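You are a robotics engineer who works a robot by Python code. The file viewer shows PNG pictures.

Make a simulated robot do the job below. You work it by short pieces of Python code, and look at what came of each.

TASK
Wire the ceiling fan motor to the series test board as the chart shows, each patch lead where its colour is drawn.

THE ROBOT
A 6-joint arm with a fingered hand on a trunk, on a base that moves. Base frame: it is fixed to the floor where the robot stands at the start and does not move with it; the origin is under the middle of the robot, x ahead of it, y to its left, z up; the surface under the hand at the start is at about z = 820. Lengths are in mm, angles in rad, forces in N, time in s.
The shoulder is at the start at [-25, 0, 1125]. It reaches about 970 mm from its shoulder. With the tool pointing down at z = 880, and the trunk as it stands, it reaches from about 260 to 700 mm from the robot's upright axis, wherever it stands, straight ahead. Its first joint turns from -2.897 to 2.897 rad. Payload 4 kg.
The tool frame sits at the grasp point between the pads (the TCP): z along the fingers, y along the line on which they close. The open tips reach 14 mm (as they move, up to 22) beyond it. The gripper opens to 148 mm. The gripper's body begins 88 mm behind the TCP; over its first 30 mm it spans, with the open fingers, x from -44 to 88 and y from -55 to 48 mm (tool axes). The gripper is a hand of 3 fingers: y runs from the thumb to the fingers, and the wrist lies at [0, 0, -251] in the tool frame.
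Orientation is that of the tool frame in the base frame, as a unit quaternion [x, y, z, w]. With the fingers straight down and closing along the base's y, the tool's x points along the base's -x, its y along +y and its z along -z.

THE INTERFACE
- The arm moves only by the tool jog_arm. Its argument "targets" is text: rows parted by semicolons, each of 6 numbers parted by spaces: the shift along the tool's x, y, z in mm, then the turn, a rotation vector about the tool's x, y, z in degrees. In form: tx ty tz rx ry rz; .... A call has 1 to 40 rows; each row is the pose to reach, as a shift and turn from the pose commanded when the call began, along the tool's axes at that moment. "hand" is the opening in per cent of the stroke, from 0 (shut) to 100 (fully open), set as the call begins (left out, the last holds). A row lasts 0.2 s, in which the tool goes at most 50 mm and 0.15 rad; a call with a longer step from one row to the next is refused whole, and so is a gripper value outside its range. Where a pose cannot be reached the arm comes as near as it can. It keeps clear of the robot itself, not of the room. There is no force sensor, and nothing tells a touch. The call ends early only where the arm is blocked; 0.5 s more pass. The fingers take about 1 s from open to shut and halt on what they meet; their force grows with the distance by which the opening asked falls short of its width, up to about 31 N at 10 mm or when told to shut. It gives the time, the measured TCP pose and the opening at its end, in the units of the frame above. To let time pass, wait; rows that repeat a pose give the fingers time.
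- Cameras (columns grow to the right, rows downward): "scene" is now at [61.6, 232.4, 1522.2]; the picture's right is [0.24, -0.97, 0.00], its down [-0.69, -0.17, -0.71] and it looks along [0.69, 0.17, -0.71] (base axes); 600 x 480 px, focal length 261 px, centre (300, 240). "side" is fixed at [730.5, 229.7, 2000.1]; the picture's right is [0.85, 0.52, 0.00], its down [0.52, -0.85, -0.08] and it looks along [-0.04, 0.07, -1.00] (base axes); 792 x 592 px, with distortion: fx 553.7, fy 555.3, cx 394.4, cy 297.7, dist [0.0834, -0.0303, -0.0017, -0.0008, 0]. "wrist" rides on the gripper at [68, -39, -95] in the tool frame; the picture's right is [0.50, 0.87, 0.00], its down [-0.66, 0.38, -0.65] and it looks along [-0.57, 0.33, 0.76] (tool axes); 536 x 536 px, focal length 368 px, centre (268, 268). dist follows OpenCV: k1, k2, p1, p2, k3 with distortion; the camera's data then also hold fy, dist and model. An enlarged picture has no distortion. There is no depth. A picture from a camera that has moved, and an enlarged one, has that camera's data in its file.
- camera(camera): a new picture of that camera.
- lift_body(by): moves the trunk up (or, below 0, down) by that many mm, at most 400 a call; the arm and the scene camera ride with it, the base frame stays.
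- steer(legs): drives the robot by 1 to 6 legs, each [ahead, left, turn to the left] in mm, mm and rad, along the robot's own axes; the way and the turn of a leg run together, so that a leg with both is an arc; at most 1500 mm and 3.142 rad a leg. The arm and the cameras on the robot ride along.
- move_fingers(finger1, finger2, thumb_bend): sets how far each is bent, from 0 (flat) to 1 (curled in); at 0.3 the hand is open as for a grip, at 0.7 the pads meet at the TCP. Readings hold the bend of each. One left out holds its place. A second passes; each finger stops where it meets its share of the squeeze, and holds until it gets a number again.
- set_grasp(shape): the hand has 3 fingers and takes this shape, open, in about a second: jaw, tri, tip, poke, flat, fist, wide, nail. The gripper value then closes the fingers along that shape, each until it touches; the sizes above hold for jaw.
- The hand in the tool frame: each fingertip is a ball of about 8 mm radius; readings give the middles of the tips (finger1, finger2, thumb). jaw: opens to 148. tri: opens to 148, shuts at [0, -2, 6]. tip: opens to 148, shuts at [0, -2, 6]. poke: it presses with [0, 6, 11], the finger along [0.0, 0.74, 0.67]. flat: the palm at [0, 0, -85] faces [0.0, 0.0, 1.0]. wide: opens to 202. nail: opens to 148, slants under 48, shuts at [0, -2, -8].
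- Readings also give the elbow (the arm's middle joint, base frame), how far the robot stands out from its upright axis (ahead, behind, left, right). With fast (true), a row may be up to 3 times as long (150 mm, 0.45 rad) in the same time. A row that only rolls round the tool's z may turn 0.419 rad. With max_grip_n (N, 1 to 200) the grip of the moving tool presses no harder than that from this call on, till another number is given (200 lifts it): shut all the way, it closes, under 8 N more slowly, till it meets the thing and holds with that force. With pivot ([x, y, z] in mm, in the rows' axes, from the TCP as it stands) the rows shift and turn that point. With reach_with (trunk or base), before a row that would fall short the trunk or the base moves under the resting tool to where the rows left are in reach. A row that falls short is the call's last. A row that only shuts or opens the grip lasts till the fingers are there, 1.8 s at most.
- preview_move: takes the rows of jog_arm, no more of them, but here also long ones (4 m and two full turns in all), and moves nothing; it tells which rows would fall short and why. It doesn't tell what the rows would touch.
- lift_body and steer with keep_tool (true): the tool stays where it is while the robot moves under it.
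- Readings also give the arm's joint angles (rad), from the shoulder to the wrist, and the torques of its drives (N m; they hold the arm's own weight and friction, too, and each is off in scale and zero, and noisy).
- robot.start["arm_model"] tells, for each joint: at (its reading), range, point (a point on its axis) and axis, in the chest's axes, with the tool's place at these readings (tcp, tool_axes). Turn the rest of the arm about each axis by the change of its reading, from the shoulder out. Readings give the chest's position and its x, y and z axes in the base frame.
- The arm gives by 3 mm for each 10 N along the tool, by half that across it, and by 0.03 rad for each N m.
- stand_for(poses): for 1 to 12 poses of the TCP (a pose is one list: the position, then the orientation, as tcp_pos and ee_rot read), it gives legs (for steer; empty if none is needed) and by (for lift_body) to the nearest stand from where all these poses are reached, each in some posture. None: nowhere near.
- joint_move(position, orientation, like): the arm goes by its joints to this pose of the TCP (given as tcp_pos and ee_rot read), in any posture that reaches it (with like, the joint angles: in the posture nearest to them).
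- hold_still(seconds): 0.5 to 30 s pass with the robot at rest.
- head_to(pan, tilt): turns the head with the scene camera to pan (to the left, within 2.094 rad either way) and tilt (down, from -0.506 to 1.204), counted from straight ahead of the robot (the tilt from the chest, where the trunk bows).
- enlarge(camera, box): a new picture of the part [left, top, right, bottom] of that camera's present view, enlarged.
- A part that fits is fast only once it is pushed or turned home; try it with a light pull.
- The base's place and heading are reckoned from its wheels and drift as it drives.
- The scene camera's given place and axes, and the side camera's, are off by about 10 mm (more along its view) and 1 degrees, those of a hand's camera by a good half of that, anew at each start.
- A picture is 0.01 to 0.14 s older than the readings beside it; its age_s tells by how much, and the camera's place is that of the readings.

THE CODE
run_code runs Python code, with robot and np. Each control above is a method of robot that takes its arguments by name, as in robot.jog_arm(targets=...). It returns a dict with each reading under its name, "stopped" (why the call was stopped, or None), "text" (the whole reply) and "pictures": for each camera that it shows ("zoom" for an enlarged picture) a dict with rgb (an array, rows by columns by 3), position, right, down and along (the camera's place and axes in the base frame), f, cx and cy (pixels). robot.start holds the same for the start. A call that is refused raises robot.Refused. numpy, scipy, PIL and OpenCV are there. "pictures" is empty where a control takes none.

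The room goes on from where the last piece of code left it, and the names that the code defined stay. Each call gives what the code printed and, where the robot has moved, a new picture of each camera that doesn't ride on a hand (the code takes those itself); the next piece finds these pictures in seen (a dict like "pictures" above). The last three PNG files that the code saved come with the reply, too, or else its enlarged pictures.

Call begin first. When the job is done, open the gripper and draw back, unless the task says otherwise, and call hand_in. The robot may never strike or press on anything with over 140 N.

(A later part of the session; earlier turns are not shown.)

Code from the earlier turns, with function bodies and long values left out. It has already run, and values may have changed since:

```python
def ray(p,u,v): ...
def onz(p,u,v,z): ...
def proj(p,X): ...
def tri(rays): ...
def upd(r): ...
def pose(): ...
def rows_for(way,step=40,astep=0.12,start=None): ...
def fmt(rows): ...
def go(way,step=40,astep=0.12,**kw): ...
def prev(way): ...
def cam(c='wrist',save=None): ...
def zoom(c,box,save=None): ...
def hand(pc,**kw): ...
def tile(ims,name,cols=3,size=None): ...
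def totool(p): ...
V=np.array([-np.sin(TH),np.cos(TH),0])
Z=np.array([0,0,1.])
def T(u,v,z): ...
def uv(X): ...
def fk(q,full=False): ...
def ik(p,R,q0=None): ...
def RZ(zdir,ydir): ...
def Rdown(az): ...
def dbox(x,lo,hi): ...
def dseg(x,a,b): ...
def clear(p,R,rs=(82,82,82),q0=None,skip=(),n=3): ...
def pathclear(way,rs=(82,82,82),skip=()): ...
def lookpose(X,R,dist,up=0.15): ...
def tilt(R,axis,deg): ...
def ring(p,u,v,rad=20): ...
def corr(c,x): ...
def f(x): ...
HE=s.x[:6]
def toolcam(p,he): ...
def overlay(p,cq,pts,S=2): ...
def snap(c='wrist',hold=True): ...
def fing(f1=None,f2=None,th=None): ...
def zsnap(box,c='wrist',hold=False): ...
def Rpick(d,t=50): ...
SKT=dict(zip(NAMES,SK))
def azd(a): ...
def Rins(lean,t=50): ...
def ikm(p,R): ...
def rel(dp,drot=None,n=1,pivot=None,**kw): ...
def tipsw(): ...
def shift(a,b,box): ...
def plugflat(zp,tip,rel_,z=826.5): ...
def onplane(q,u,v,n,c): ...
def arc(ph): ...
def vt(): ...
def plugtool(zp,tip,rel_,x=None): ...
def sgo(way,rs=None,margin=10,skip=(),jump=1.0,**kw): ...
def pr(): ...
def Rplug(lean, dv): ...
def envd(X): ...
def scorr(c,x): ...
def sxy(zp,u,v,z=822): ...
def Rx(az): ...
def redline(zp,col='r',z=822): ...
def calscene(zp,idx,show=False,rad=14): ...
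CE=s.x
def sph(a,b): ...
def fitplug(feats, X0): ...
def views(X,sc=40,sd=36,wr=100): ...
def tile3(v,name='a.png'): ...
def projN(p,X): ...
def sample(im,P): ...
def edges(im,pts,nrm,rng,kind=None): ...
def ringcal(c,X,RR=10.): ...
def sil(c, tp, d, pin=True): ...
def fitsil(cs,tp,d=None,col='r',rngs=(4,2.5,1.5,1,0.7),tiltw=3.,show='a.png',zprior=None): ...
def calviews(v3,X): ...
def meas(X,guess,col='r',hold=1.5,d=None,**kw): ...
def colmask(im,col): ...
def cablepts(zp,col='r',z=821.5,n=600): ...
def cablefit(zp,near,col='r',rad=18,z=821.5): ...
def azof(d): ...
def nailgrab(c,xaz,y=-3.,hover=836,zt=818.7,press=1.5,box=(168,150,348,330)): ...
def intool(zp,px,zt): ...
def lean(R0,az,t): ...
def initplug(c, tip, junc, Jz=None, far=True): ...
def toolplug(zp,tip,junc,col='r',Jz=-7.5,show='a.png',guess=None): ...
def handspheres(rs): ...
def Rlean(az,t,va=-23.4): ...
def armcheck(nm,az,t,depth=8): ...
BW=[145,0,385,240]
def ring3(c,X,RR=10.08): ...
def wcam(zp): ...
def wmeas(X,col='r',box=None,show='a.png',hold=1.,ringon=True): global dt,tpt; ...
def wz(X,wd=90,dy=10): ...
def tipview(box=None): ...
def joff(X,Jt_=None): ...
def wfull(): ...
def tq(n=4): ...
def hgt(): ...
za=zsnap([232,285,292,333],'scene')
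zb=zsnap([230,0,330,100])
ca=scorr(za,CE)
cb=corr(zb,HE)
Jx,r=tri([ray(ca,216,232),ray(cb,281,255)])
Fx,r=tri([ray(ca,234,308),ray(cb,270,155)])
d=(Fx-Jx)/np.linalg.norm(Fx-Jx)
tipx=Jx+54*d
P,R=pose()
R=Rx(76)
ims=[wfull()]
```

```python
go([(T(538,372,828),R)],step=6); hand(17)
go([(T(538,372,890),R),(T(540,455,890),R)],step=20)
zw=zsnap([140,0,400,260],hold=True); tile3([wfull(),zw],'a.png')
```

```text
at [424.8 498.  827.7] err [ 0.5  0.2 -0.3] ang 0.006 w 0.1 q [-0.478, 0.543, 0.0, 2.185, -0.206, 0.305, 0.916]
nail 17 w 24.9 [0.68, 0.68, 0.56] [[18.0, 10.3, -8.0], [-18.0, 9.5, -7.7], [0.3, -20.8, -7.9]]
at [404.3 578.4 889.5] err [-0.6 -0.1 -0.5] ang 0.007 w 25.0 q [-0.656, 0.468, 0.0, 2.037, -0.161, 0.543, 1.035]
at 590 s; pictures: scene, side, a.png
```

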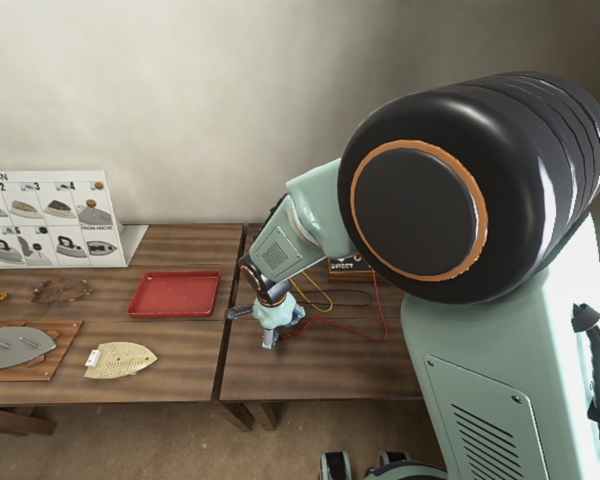

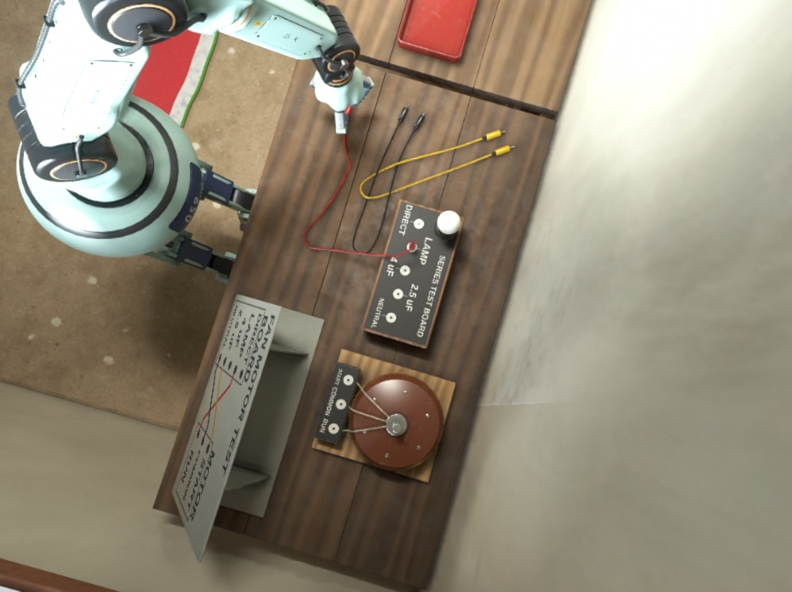

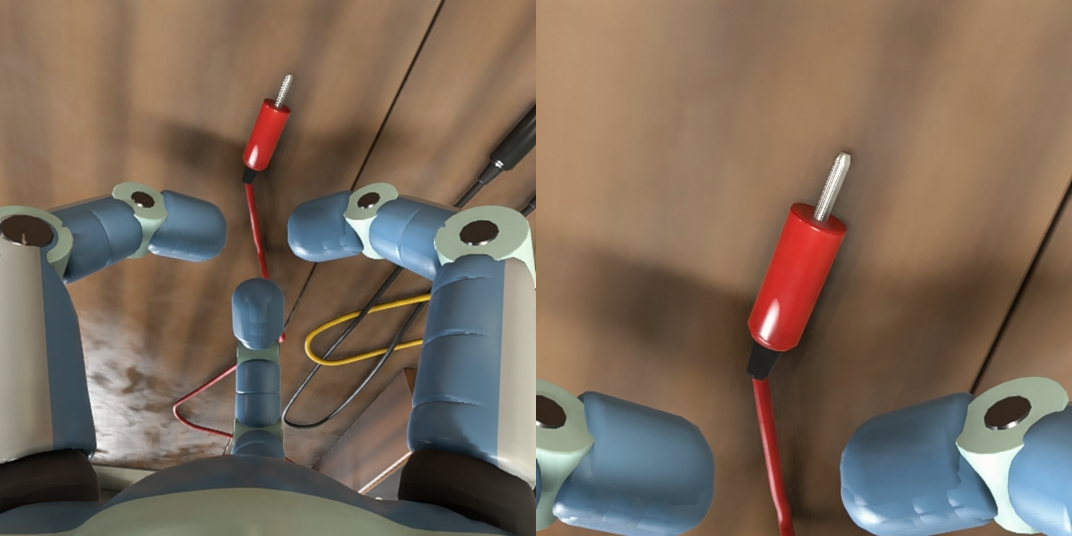

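```python
def juncpose(zw,tip,junc,cab):
    q=corr(zw,HE); a=onz(q,*tip,826); j=onz(q,*junc,825.5); cb=onz(q,*cab,822.5)
    print('tip',uv(a),'junc',uv(j),'len',round(np.linalg.norm(a-j),1),'plug az',round(azof(a-j),1),'cable az',round(azof(cb-j),1),'dist',round(np.linalg.norm(cb-j),1))
    return j,(a-j)/np.linalg.norm(a-j),(cb-j)/np.linalg.norm(cb-j)
j,dp,dc=juncpose(zw,(846-536,153),(759-536,377),(772-536,460))
c=j+13.5*dc; c[2]=822
xaz=52
R=Rx(xaz); p=c-R.apply([0,-1.5,0])
sgo([(np.r_[p[:2],860],R),(np.r_[p[:2],838],R)],step=15,margin=5)
zq=zsnap([148,90,368,310],hold=True); tile3([wfull(),zq],'a.png')
```

```text
tip [541.9 498.7 826. ] junc [537.2 444.8 825.5] len 54.1 plug az 85.0 cable az -68.6 dist 27.1
check ((19.0, 'dj', 'table'), np.float64(0.0), np.float64(0.19), [-0.6, 0.57, 0.0, 2.07, -0.19, 0.4, 1.43])
at [414.4 555.8 837.9] err [ 0.3 -0.8 -0.1] ang 0.003 w 25.0 q [-0.597, 0.565, 0.0, 2.073, -0.194, 0.4, 1.428]
at 592 s; pictures: scene, side, a.png
```

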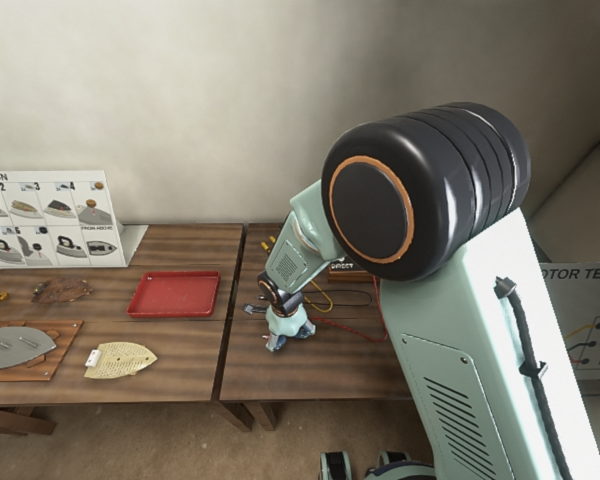

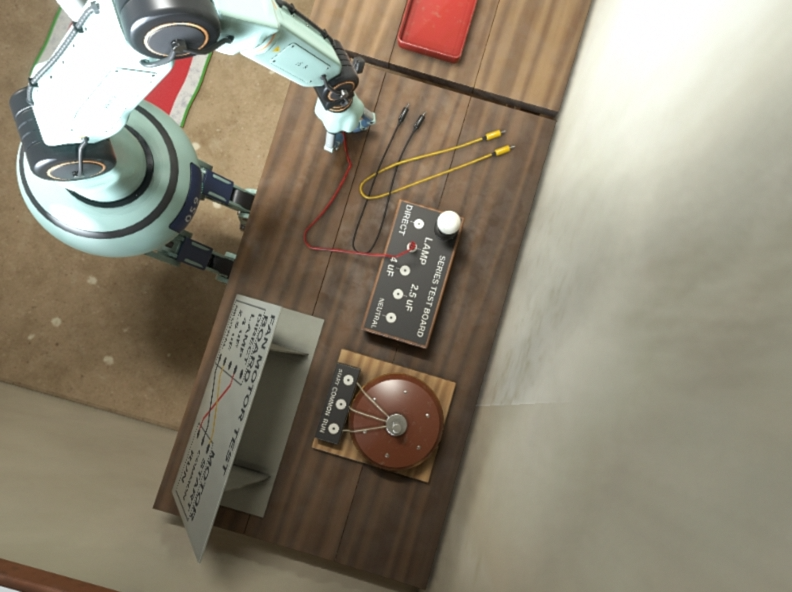

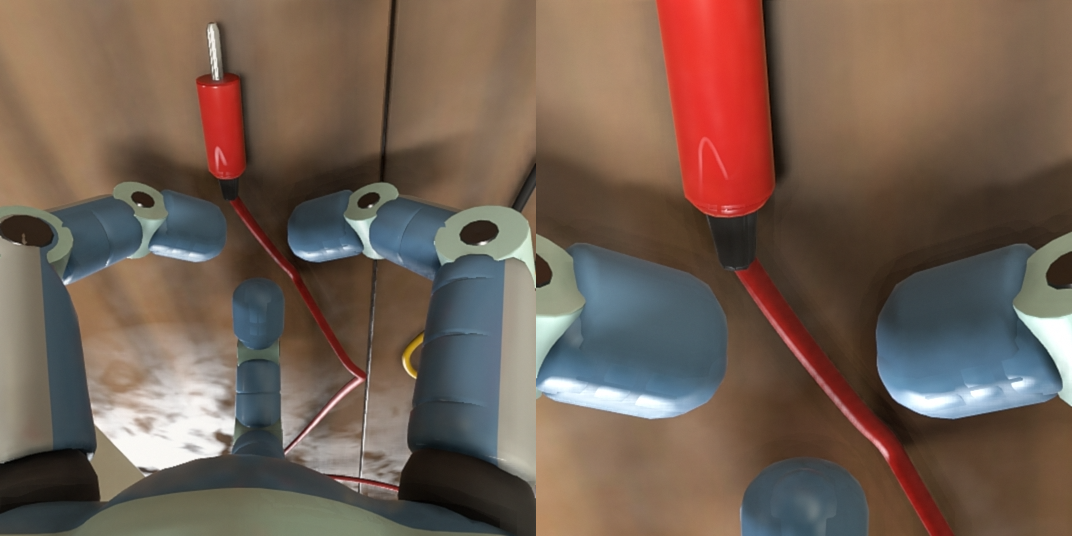

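```python
j,dp,dc=juncpose(zq,(715-536,0),(739-536,268),(830-536,385))
P,R=pose(); print('junction tool',R.inv().apply(j-P),'dp',R.inv().apply(dp),'dc',R.inv().apply(dc))
Vd=np.array([np.cos(np.radians(30)),-np.sin(np.radians(30)),0]); Wd=np.array([0.5,0.866,0])
want=np.array([0,-1,0])+13.2*Vd-3.5*Wd; have=R.inv().apply(j-P); sh=have-want; sh[2]=0; print(want,sh)
dpv=R.apply(sh); dpv[2]=0; rel(dpv); P=pose()[0]; rel([0,0,817.2-P[2]],n=4)
zq=zsnap([148,90,368,310],hold=True); pr(); tile3([wfull(),zq],'a.png')
```

```text
tip [542.5 481.4 826. ] junc [537.9 444.1 825.5] len 37.6 plug az 82.9 cable az -68.8 dist 28.5
junction tool [  7.3 -12.5  12.8] dp [ 0.9 -0.5 -0. ] dc [-0.5  0.9  0.1]
[  9.7 -10.6   0. ] [-2.4 -1.9  0. ]
[540.3 430.6 819.6] [[18.3, 10.4, -7.2], [-17.8, 10.5, -8.4], [0.4, -21.0, -7.9]] [826.8 828.  827.5] 25.8
at 595 s; pictures: scene, side, a.png
```

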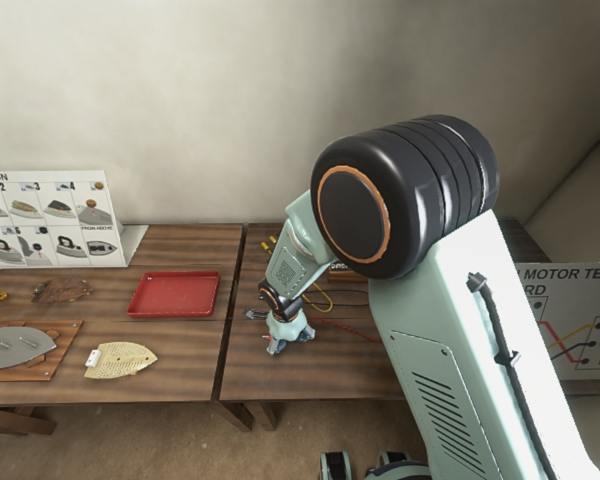

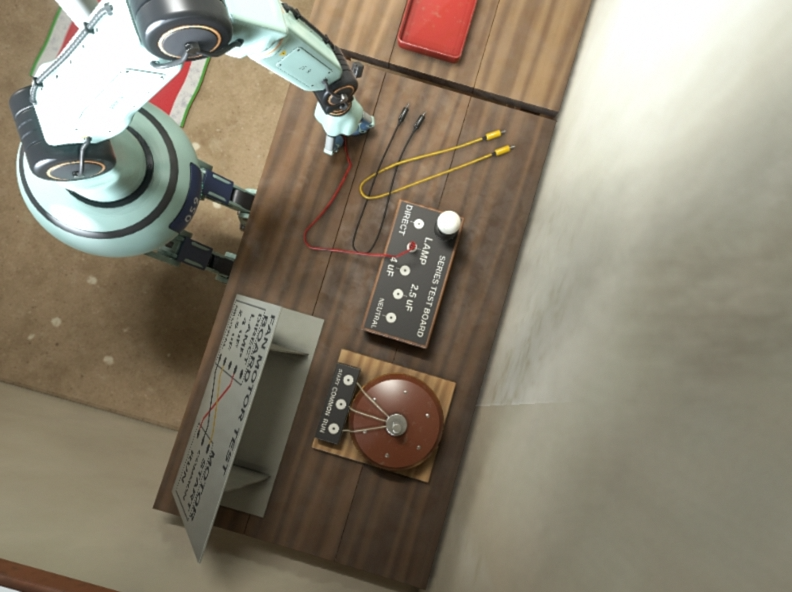

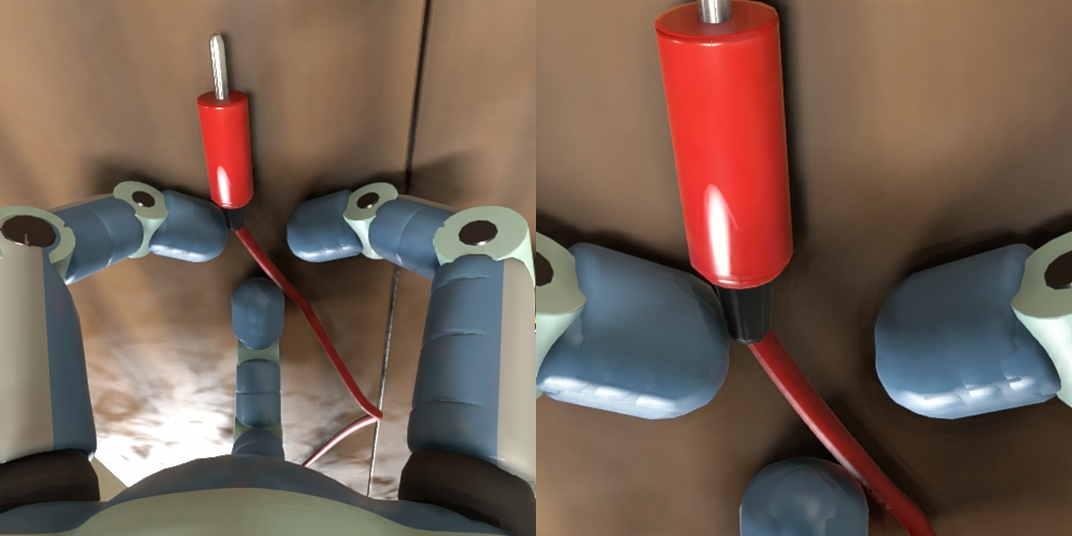

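```python
j,dp,dc=juncpose(zq,(716-536,12),(747-536,341),(850-536,455))
P,R=pose(); have=R.inv().apply(j-P); print('junction tool',have)
ct=toolcam(zq,HE); print(onplane(ct,747-536,341,np.array([0,0,1.]),-5.5), onplane(ct,747-536,341,np.array([0,0,1.]),-4))
```

```text
tip [540.8 485.2 826. ] junc [536.  443.3 825.5] len 42.2 plug az 83.4 cable az -66.5 dist 28.2
junction tool [  7.4 -11.1  -5.9]
[  6.  -12.1  -5.5] [  5.  -11.7  -4. ]
at 595 s; pictures: none, as the robot has not moved
```

```python
rel([0,0,4]); v_=R.apply([-4.3,-2.6,0]); v_[2]=0; rel(v_); rel([0,0,-4],n=2)
ims=[zsnap([148,90,368,310],hold=True)]
hand(0,max_grip_n=5); ims.append(zsnap([148,90,368,310],hold=True))
rel([0,0,32],n=4); ims.append(zsnap(BW,hold=True))
tile3(ims,'a.png')
```

```text
nail 0 w 12.8 [0.72, 0.72, 0.6] [[10.9, 6.8, -7.9], [-11.8, 7.2, -8.7], [-0.3, -13.1, -8.5]]
at 601 s; pictures: scene, side, a.png
```

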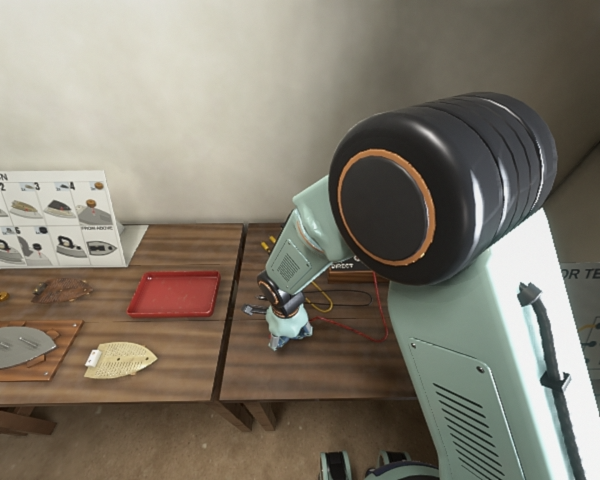

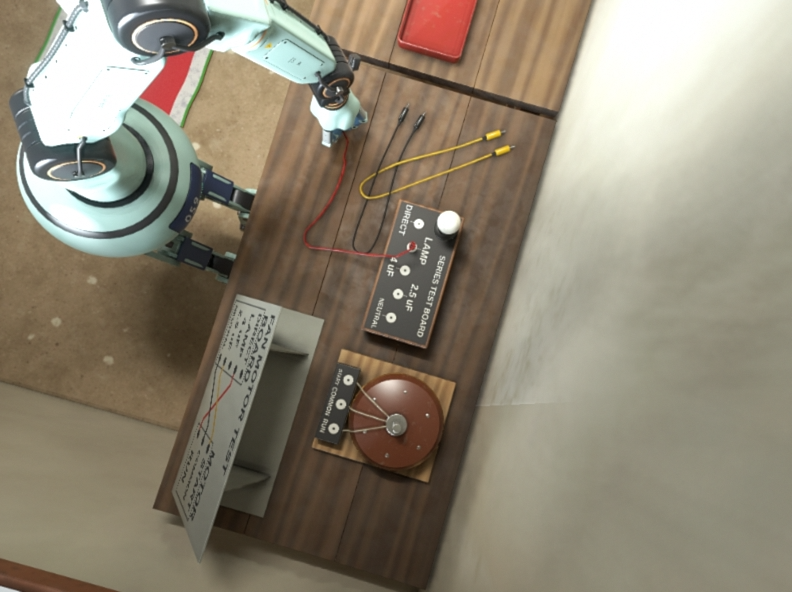

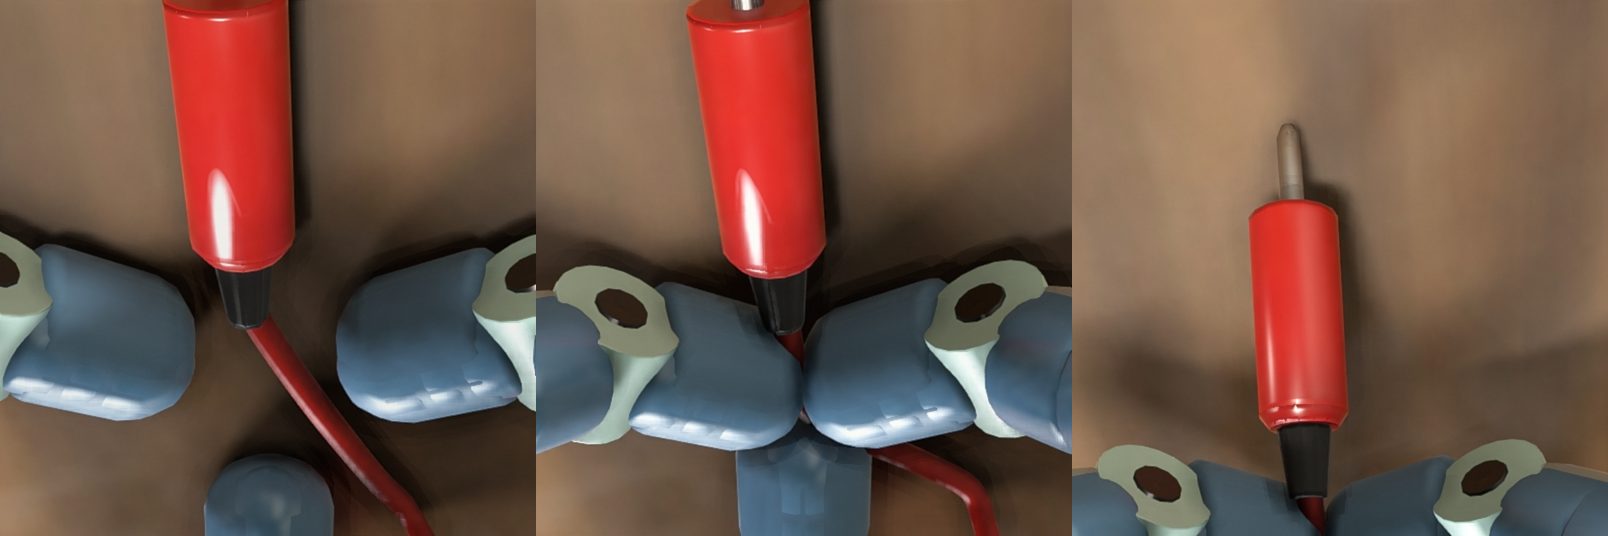

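```python
rel([0,0,40],n=5); pr()
zw=zsnap(BW,hold=True); tile3([wfull(),zw],'a.png')
```

```text
[535.8 428.9 888.7] [[8.1, 3.9, -7.7], [-7.0, 3.9, -7.6], [0.0, -7.8, -8.1]] [896.4 896.3 896.8] 0.7
at 603 s; pictures: scene, side, a.png
```

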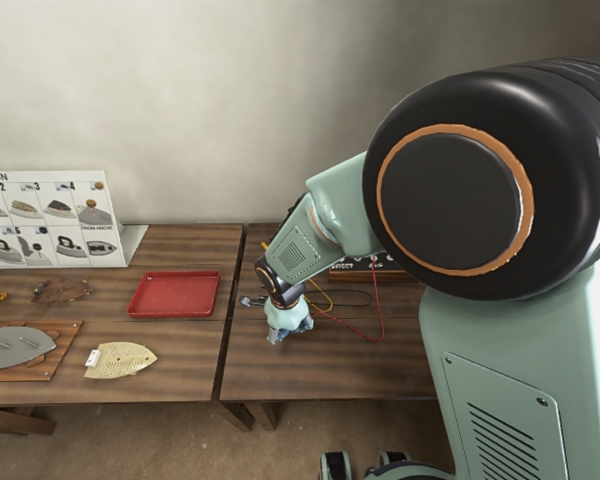

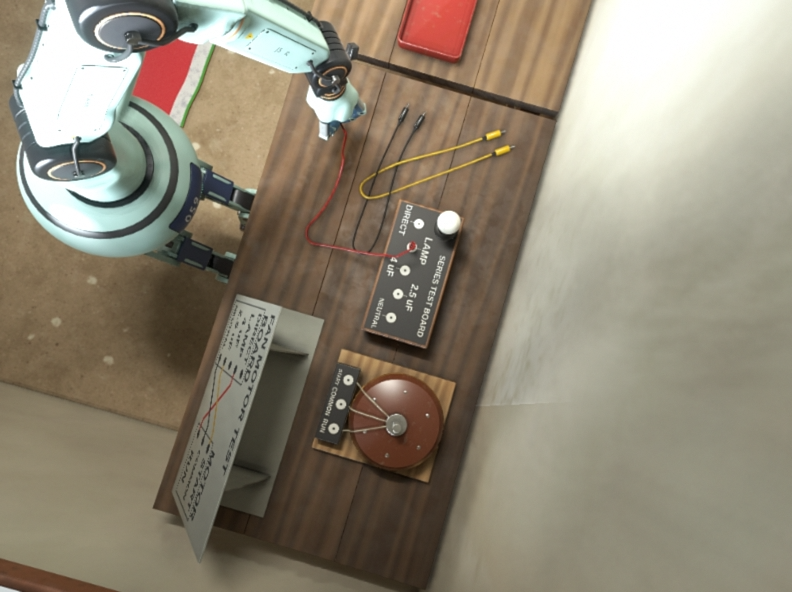

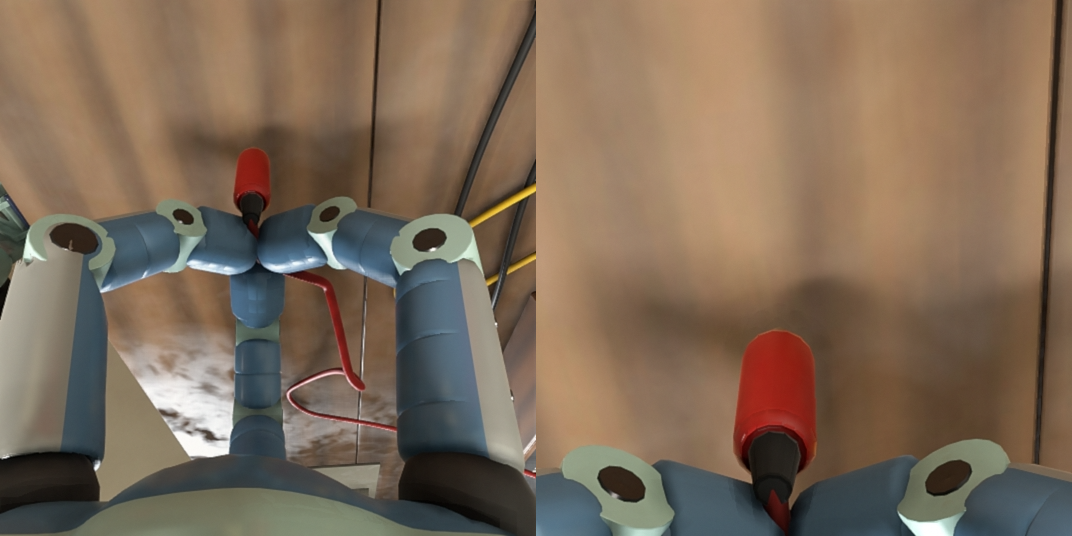

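```python
b4=[205,130,305,230]
za=zsnap(b4); upd(robot.hold_still(seconds=4)); zb=zsnap(b4)
zc=zsnap([255,315,305,355],'scene')
tile3([za,zb,zc],'a.png')
tp_,d_=toolplug(zw,(778-536,322),(773-536,492),Jz=2,show='b.png',guess=(np.array([22,-12,53.]),np.array([11,-6,1.])))
```

```text
tilt u,v [ 12.6 -12.3] n [44] med 0.07
tool: tip [12.1 -9.3 47.3] junction [ 15.7 -11.   -6.6] droop 85.7 az 154.5
at 607 s; pictures: scene, side, a.png, b.png
```

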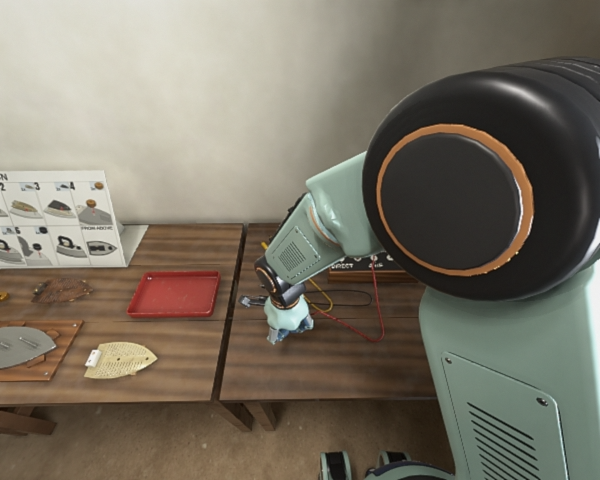

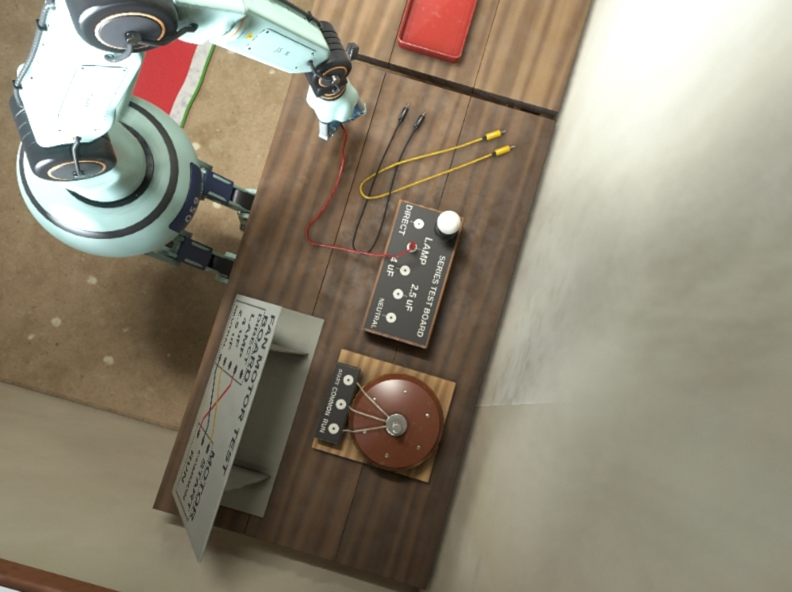

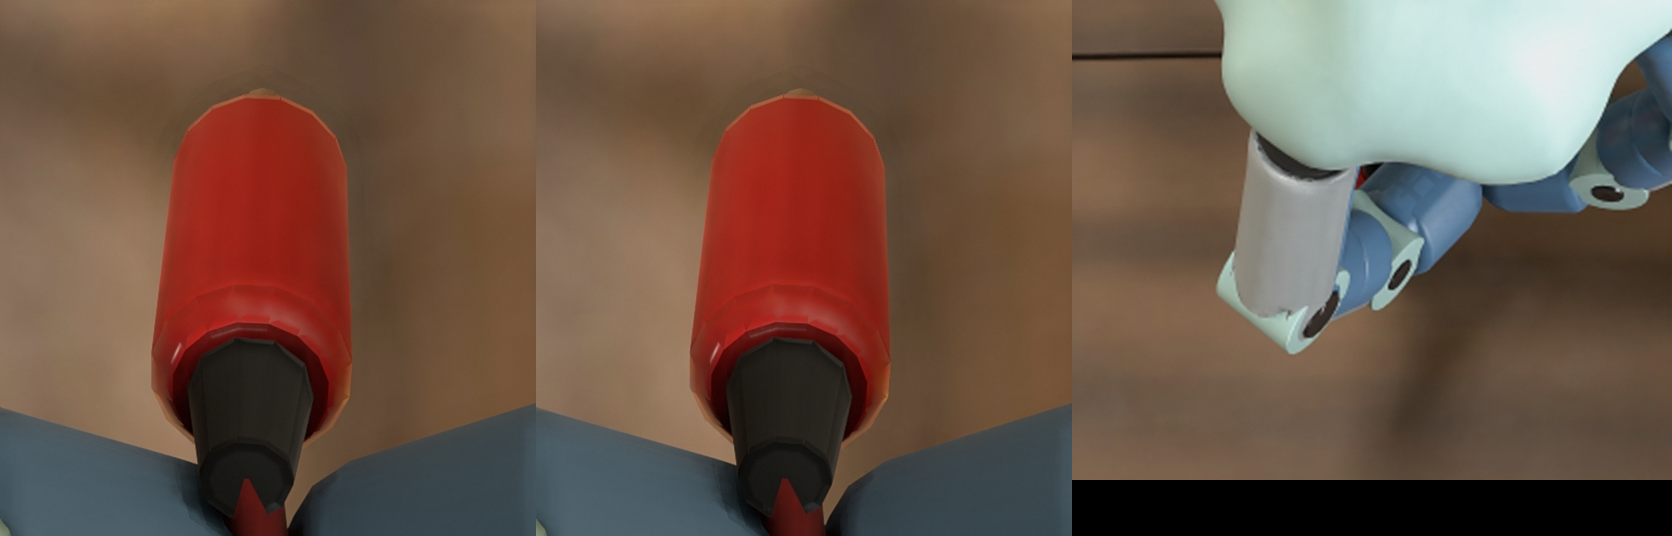

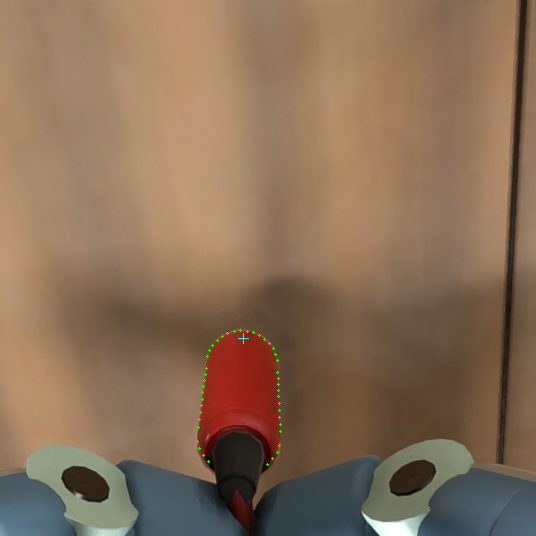

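```python
Jt=np.array([14.,-9,-5])
for az in (80,85,90,95):
    for t in (50,60): armcheck('RUN',az,t,depth=12)
P,R=pose()
way=[(T(545,400,960),R),(T(620,280,1020),Rlean(85,30,-30)),(T(680,150,1040),Rlean(85,58,-30))]
print(pathclear(way,(8,8,9)))
```

```text
RUN 80 50 [0.32, 0.83, 0.0, 1.44, -1.1, 0.96, 1.04] [(3.3, 'mid', 'motor'), (3.8, 'dj', 'motor'), (4.3, 'kn', 'motor')]
RUN 80 60 [0.27, 0.88, 0.0, 1.44, -1.26, 1.09, 1.19] [(-0.8, 'kn', 'motor'), (0.5, 'mid', 'motor'), (3.0, 'cam', 'motor')]
RUN 85 50 [0.32, 0.8, 0.0, 1.51, -1.18, 0.89, 1.05] [(3.2, 'dj', 'motor'), (3.3, 'mid', 'motor'), (4.3, 'kn', 'motor')]
RUN 85 60 [0.27, 0.85, 0.0, 1.52, -1.35, 1.02, 1.23] [(-0.8, 'kn', 'motor'), (0.5, 'mid', 'motor'), (2.9, 'dj', 'motor')]
RUN 90 50 [0.33, 0.77, 0.0, 1.58, -1.26, 0.82, 1.08] [(2.9, 'dj', 'motor'), (3.3, 'mid', 'motor'), (4.3, 'kn', 'motor')]
RUN 90 60 [0.28, 0.82, 0.0, 1.6, -1.45, 0.96, 1.28] [(-0.8, 'kn', 'motor'), (0.5, 'mid', 'motor'), (2.5, 'dj', 'motor')]
RUN 95 50 [0.34, 0.74, 0.0, 1.64, -1.36, 0.75, 1.11] [(2.6, 'dj', 'motor'), (3.3, 'mid', 'motor'), (4.3, 'kn', 'motor')]
RUN 95 60 [0.29, 0.79, 0.0, 1.67, -1.56, 0.9, 1.33] [(-2.3, 'fore', 'chart'), (-0.8, 'kn', 'motor'), (0.5, 'mid', 'motor')]
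((99.3, 'cam', 'bulb'), np.float64(0.0), np.float64(0.2), [-0.34, 0.57, 0.0, 1.66, -0.93, 1.47, 1.4])
at 607 s; pictures: none, as the robot has not moved
```

```python
sgo(way[:2],step=15,astep=0.06); za=zsnap(BW,hold=True)
sgo(way[2:],step=15,astep=0.06); upd(robot.hold_still(seconds=1)); zb=zsnap(BW)
tile3([za,zb,wfull()],'a.png')
```

```text
check ((140.9, 'dj', 'table'), np.float64(0.0), np.float64(0.2), [-0.47, 0.37, 0.0, 1.81, -0.54, 1.2, 1.37])
at [ 527.3  429.5 1020.5] err [ 0.1 -0.5  0.5] ang 0.006 w 0.1 q [-0.473, 0.368, 0.0, 1.808, -0.538, 1.206, 1.381]
check ((99.3, 'cam', 'bulb'), np.float64(0.0), np.float64(0.13), [-0.34, 0.57, 0.0, 1.66, -0.93, 1.47, 1.4])
at [ 616.5  318.5 1039.8] err [-2.1 -1.3 -0.2] ang 0.006 w 0.1 q [-0.333, 0.562, 0.0, 1.667, -0.927, 1.463, 1.396]
at 615 s; pictures: scene, side, a.png
```

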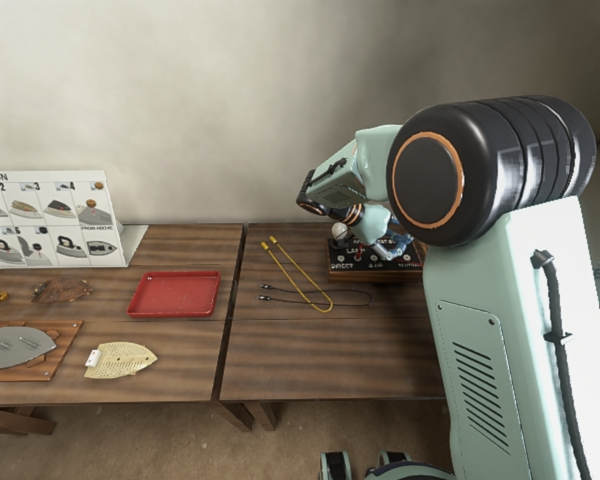

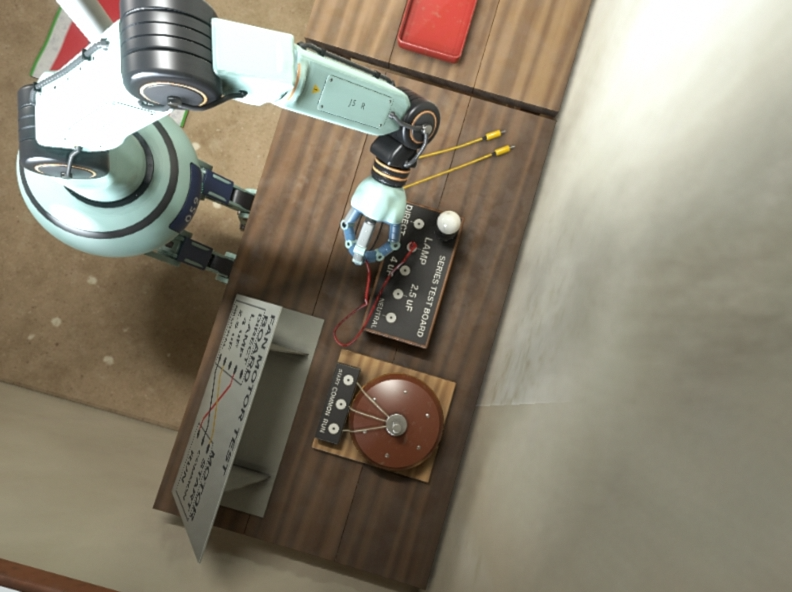

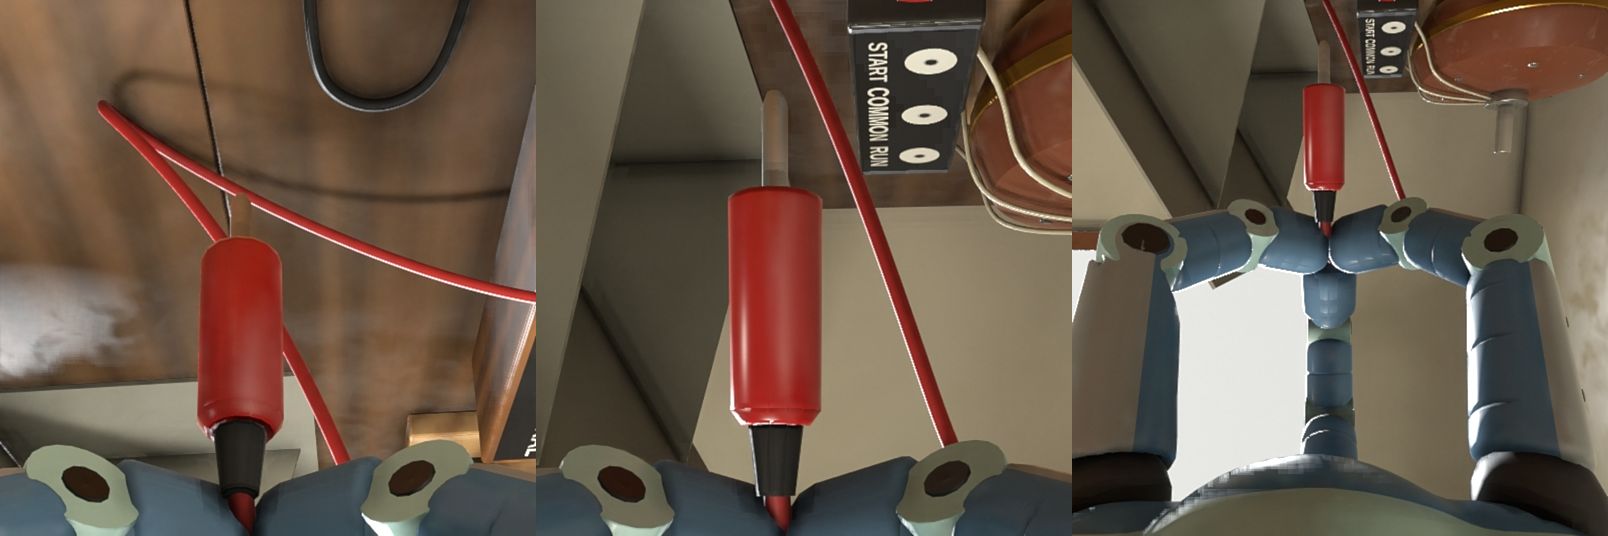

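```python
zm=zsnap([270,0,470,200]); zs=zsnap([310,355,430,445],'side')
tile3([zm,zs],'a.png')
tpt=np.array([54,-33,22.]); dt=np.array([0.74,-0.42,0.53])
tp_,d_=toolplug(zb,(0,0),(0,0),show='b.png',guess=(np.array([14,-9,-5])+54*pose()[1].inv().apply(-Z),np.array([14.,-9,-5])))
print(uv(pose()[1].apply(d_)))
```

```text
tilt u,v [ 1.  -1.5] n [53] med 0.03
tool: tip [ 51.2 -31.   25.6] junction [12.4 -8.6 -4.6] droop 33.9 az -30.0
[-0. -0. -1.]
at 615 s; pictures: a.png, b.png
```

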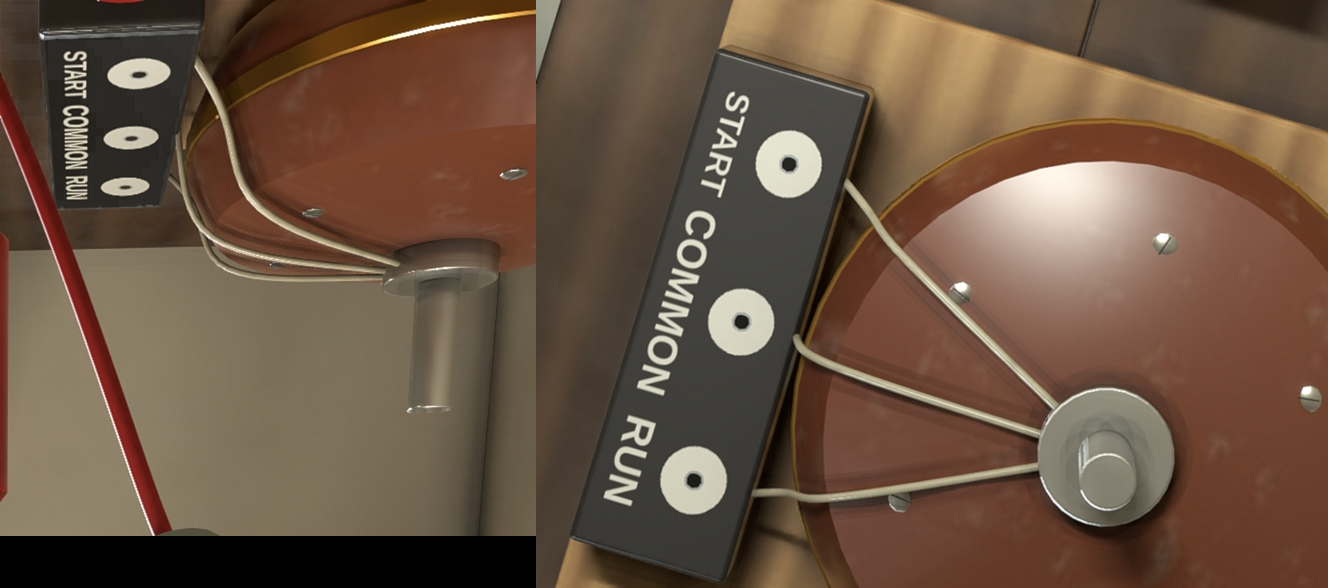

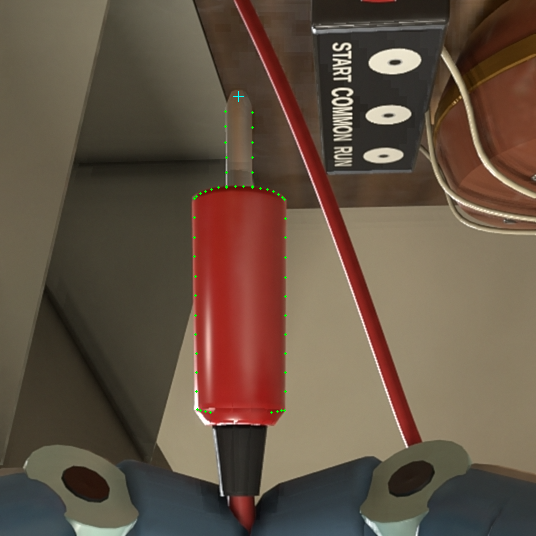

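```python
cm=corr(zm,HE); v0=SKT['COMMON']@V
print('common ring',uv(onplane(cm,131,138,V,v0)))
for p in [(182,150),(188,195),(205,236),(250,257),(320,266),(385,271)]: print(p,uv(onplane(cm,*p,V,v0)))
```

```text
common ring [ 712.4 -121.9  869.6]
(182, 150) [ 731.6 -121.9  874.3]
(188, 195) [ 734.3 -121.9  890.1]
(205, 236) [ 741.2 -121.9  904.9]
(250, 257) [ 758.4 -121.9  912.7]
(320, 266) [ 784.6 -121.9  916.5]
(385, 271) [ 808.7 -121.9  918.7]
at 615 s; pictures: none, as the robot has not moved
```

```python
_envd1=envd
MC=np.array([826,-121.])
WIRES=[]
for vv in (-72,-122,-172):
    a=np.array([730,vv]); e=(MC-a)/np.linalg.norm(MC-a); L=np.linalg.norm(MC-a)
    pts=[np.r_[a,866]]+[np.r_[MC-e*r,z] for r,z in [(92,890),(85,905),(68,912.7),(41,916.5),(17,919)]]
    WIRES+=list(zip(pts[:-1],pts[1:]))
PLUGS={'LAMP':1}
def envd(X):
    D=_envd1(X); x=uv(X); rr=np.linalg.norm(x[:2]-MC); q=np.array([rr,x[2]])
    prof=[(100,840),(100,882),(88,900),(60,909),(22,914),(22,927),(9,927),(9,972),(0,972)]
    D['motor']=min(dseg(q,a,b) for a,b in zip(prof[:-1],prof[1:]))
    D['wire']=min(dseg(x,a,b) for a,b in WIRES)-1.8
    for k in PLUGS: s=uv(SKT[k]); D['plug'+k]=dseg(x,s,s+[0,0,48])-6.5
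    return D
Jt=np.array([12.4,-8.6,-4.6])
def armcheck(nm,az,t,depth=10,va=-30):
    R=Rlean(az,t,va); p=SKT[nm]+Z*(54-depth)-R.apply(Jt); q=ikm(p,R)
    if q is None: print(nm,az,t,None); return
    q,res,o=clear(p,R,(8,8,9),q,n=5); print(nm,az,t,np.round(q,2).tolist(),o)
for az in (80,85,90):
    for t in (50,58): armcheck('RUN',az,t)
```

```text
RUN 80 50 [0.32, 0.82, 0.0, 1.45, -1.1, 0.96, 1.15] [(1.4, 'kn', 'wire'), (5.8, 'mid', 'wire'), (8.5, 'kn', 'motor'), (11.6, 'mid', 'motor'), (15.3, 'dj', 'wire')]
RUN 80 58 [0.28, 0.87, 0.0, 1.45, -1.23, 1.06, 1.28] [(-1.9, 'kn', 'wire'), (3.7, 'mid', 'wire'), (4.6, 'kn', 'motor'), (7.1, 'cam', 'motor'), (9.5, 'mid', 'motor')]
RUN 85 50 [0.32, 0.79, 0.0, 1.52, -1.18, 0.89, 1.17] [(3.1, 'kn', 'wire'), (5.7, 'mid', 'wire'), (8.6, 'kn', 'motor'), (11.4, 'mid', 'motor'), (14.1, 'dj', 'wire')]
RUN 85 58 [0.28, 0.83, 0.0, 1.53, -1.32, 0.99, 1.32] [(0.7, 'kn', 'wire'), (3.8, 'mid', 'wire'), (4.7, 'kn', 'motor'), (9.3, 'mid', 'motor'), (11.9, 'prox', 'wire')]
RUN 90 50 [0.33, 0.76, 0.0, 1.59, -1.27, 0.82, 1.2] [(5.7, 'kn', 'wire'), (6.2, 'mid', 'wire'), (8.8, 'kn', 'motor'), (11.3, 'mid', 'motor'), (13.1, 'dj', 'wire')]
RUN 90 58 [0.29, 0.8, 0.0, 1.61, -1.42, 0.93, 1.36] [(4.1, 'kn', 'wire'), (4.6, 'mid', 'wire'), (5.0, 'kn', 'motor'), (9.3, 'mid', 'motor'), (9.9, 'fore', 'chart')]
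at 615 s; pictures: none, as the robot has not moved
```

```python
X=SKT['RUN']; RL=Rlean(88,52,-38); armcheck('RUN',88,52,va=-38)
def over(X,R,h): return X+Z*(54+h)-R.apply(Jt)
sgo([(T(705,0,1050),RL),(over(X,RL,90),RL),(over(X,RL,50),RL)],step=12,astep=0.05,margin=8)
upd(robot.hold_still(seconds=1)); tile3([wfull(),zsnap(BW)],'a.png')
```

```text
RUN 88 52 [0.31, 0.78, 0.0, 1.58, -1.28, 0.87, 1.37] [(6.2, 'kn', 'wire'), (8.8, 'mid', 'wire'), (12.4, 'kn', 'motor'), (14.6, 'mid', 'motor'), (16.2, 'dj', 'wire')]
check ((54.0, 'fore', 'chart'), np.float64(0.0), np.float64(0.11), [0.32, 0.67, 0.0, 1.59, -1.2, 0.9, 1.25])
at [736.8   4.  983.2] err [ 1.6 -0.4  1.1] ang 0.004 w 0.1 q [0.321, 0.668, 0.0, 1.578, -1.194, 0.897, 1.239]
at 623 s; pictures: scene, side, a.png
```

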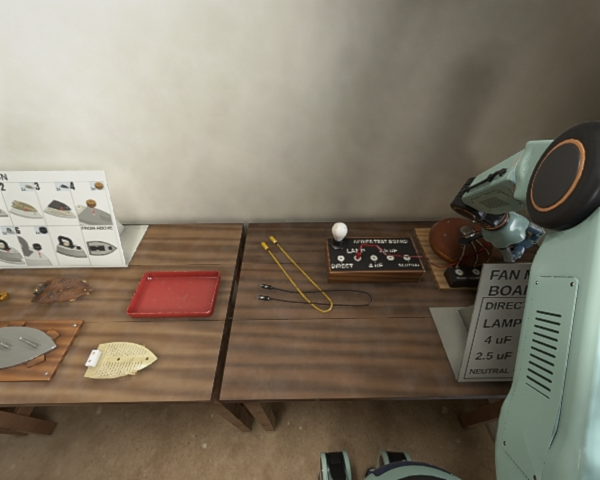

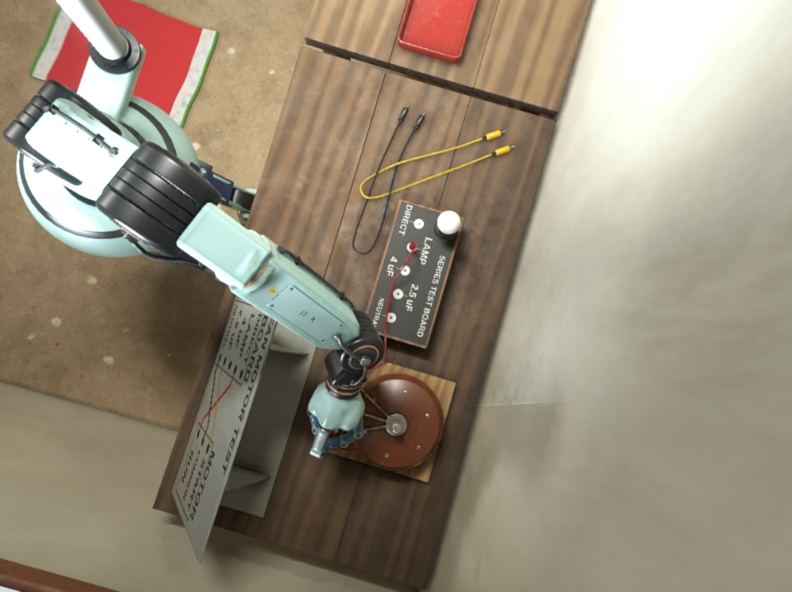

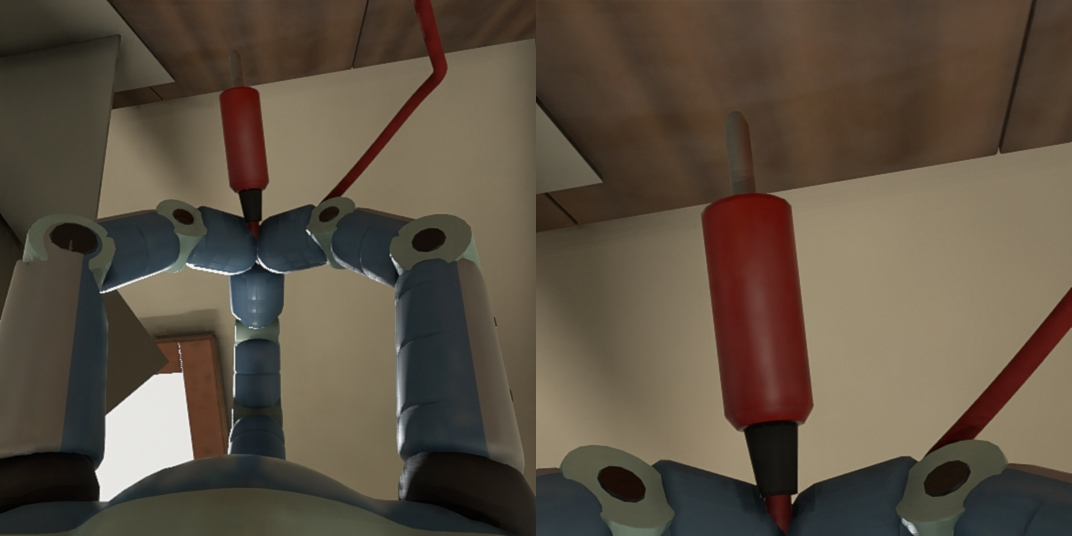

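```python
sgo([(over(X,RL,9),RL)],step=8,margin=8)
P,R=pose(); dt=R.inv().apply(-Z); tpt=Jt+54*dt
e,d=wmeas(X,hold=1.5)
```

```text
check ((23.3, 'kn', 'wire'), np.float64(0.0), np.float64(0.1), [0.32, 0.74, 0.0, 1.58, -1.25, 0.88, 1.34])
at [735.2   2.7 939.7] err [ 0.  -1.7 -1.4] ang 0.007 w 0.1 q [0.316, 0.749, 0.0, 1.581, -1.262, 0.88, 1.344]
tilt u,v [-0.3 -3.2] n [53] med 0.07
ring off [-1.5 -1.   1.3] n 72 med 0.005
tip-ring [1.42, -1.12, 7.03] top-ring [ 1.7  1.9 60.9] junction(tool) [13.6 -8.9 -6.9] w 0.0
at 626 s; pictures: scene, side, a.png
```

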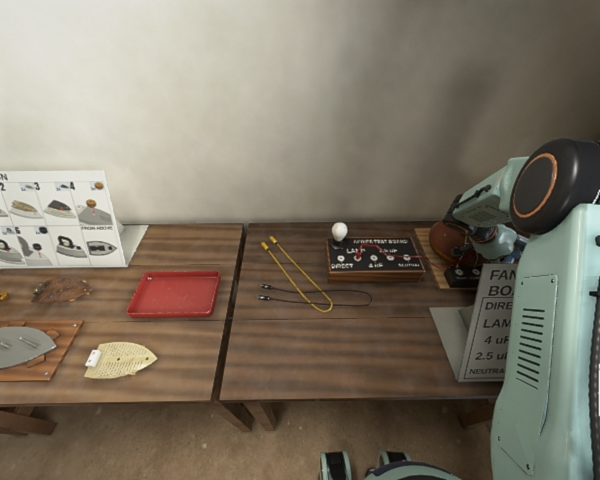

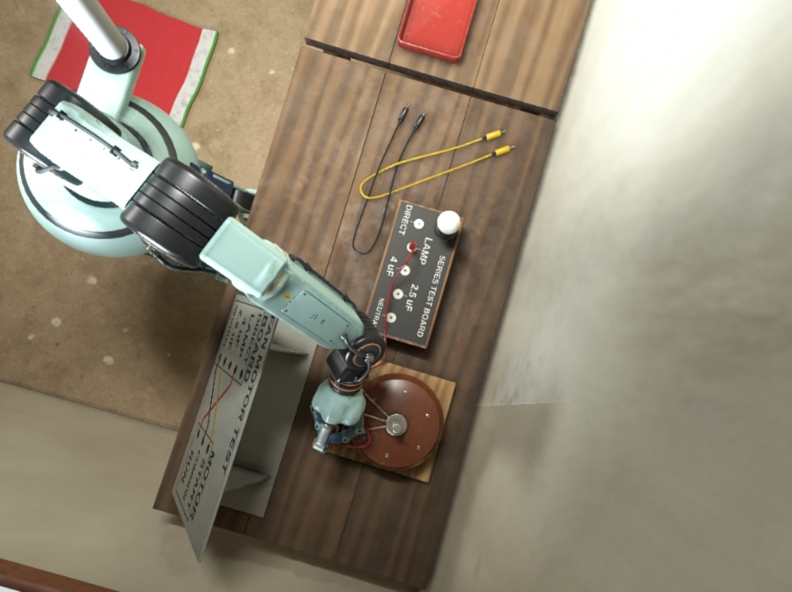

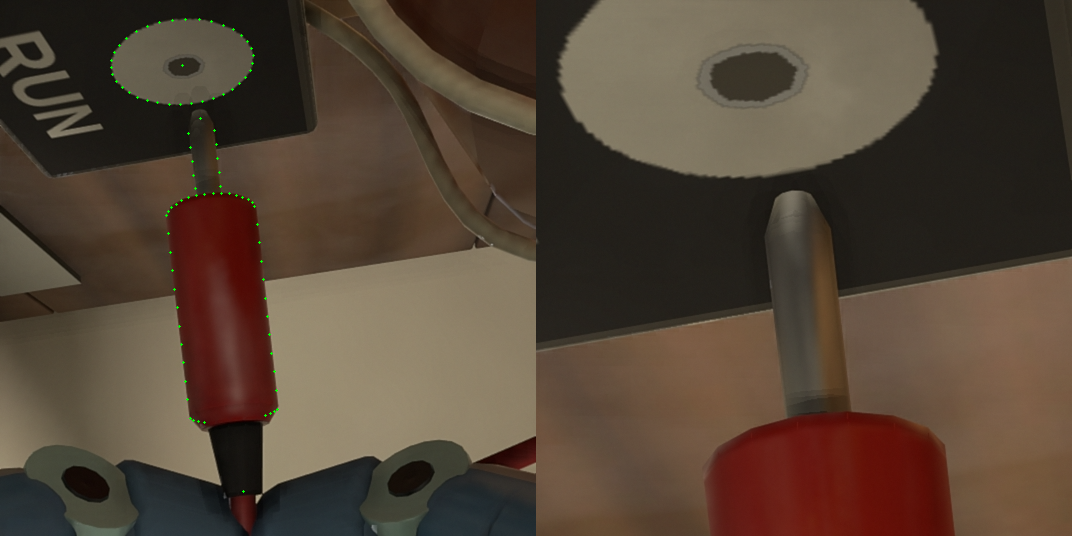

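```python
rel(np.r_[-e[:2],-4.5],n=2); e,d=wmeas(X,hold=1.5)
```

```text
tilt u,v [-0.4 -3.6] n [52] med 0.06
ring off [-0.6  0.3  0.9] n 68 med 0.002
tip-ring [-0.43, -0.18, 2.89] top-ring [-0.1  3.2 56.8] junction(tool) [13.7 -8.9 -7. ] w 0.0
at 629 s; pictures: scene, side, a.png
```

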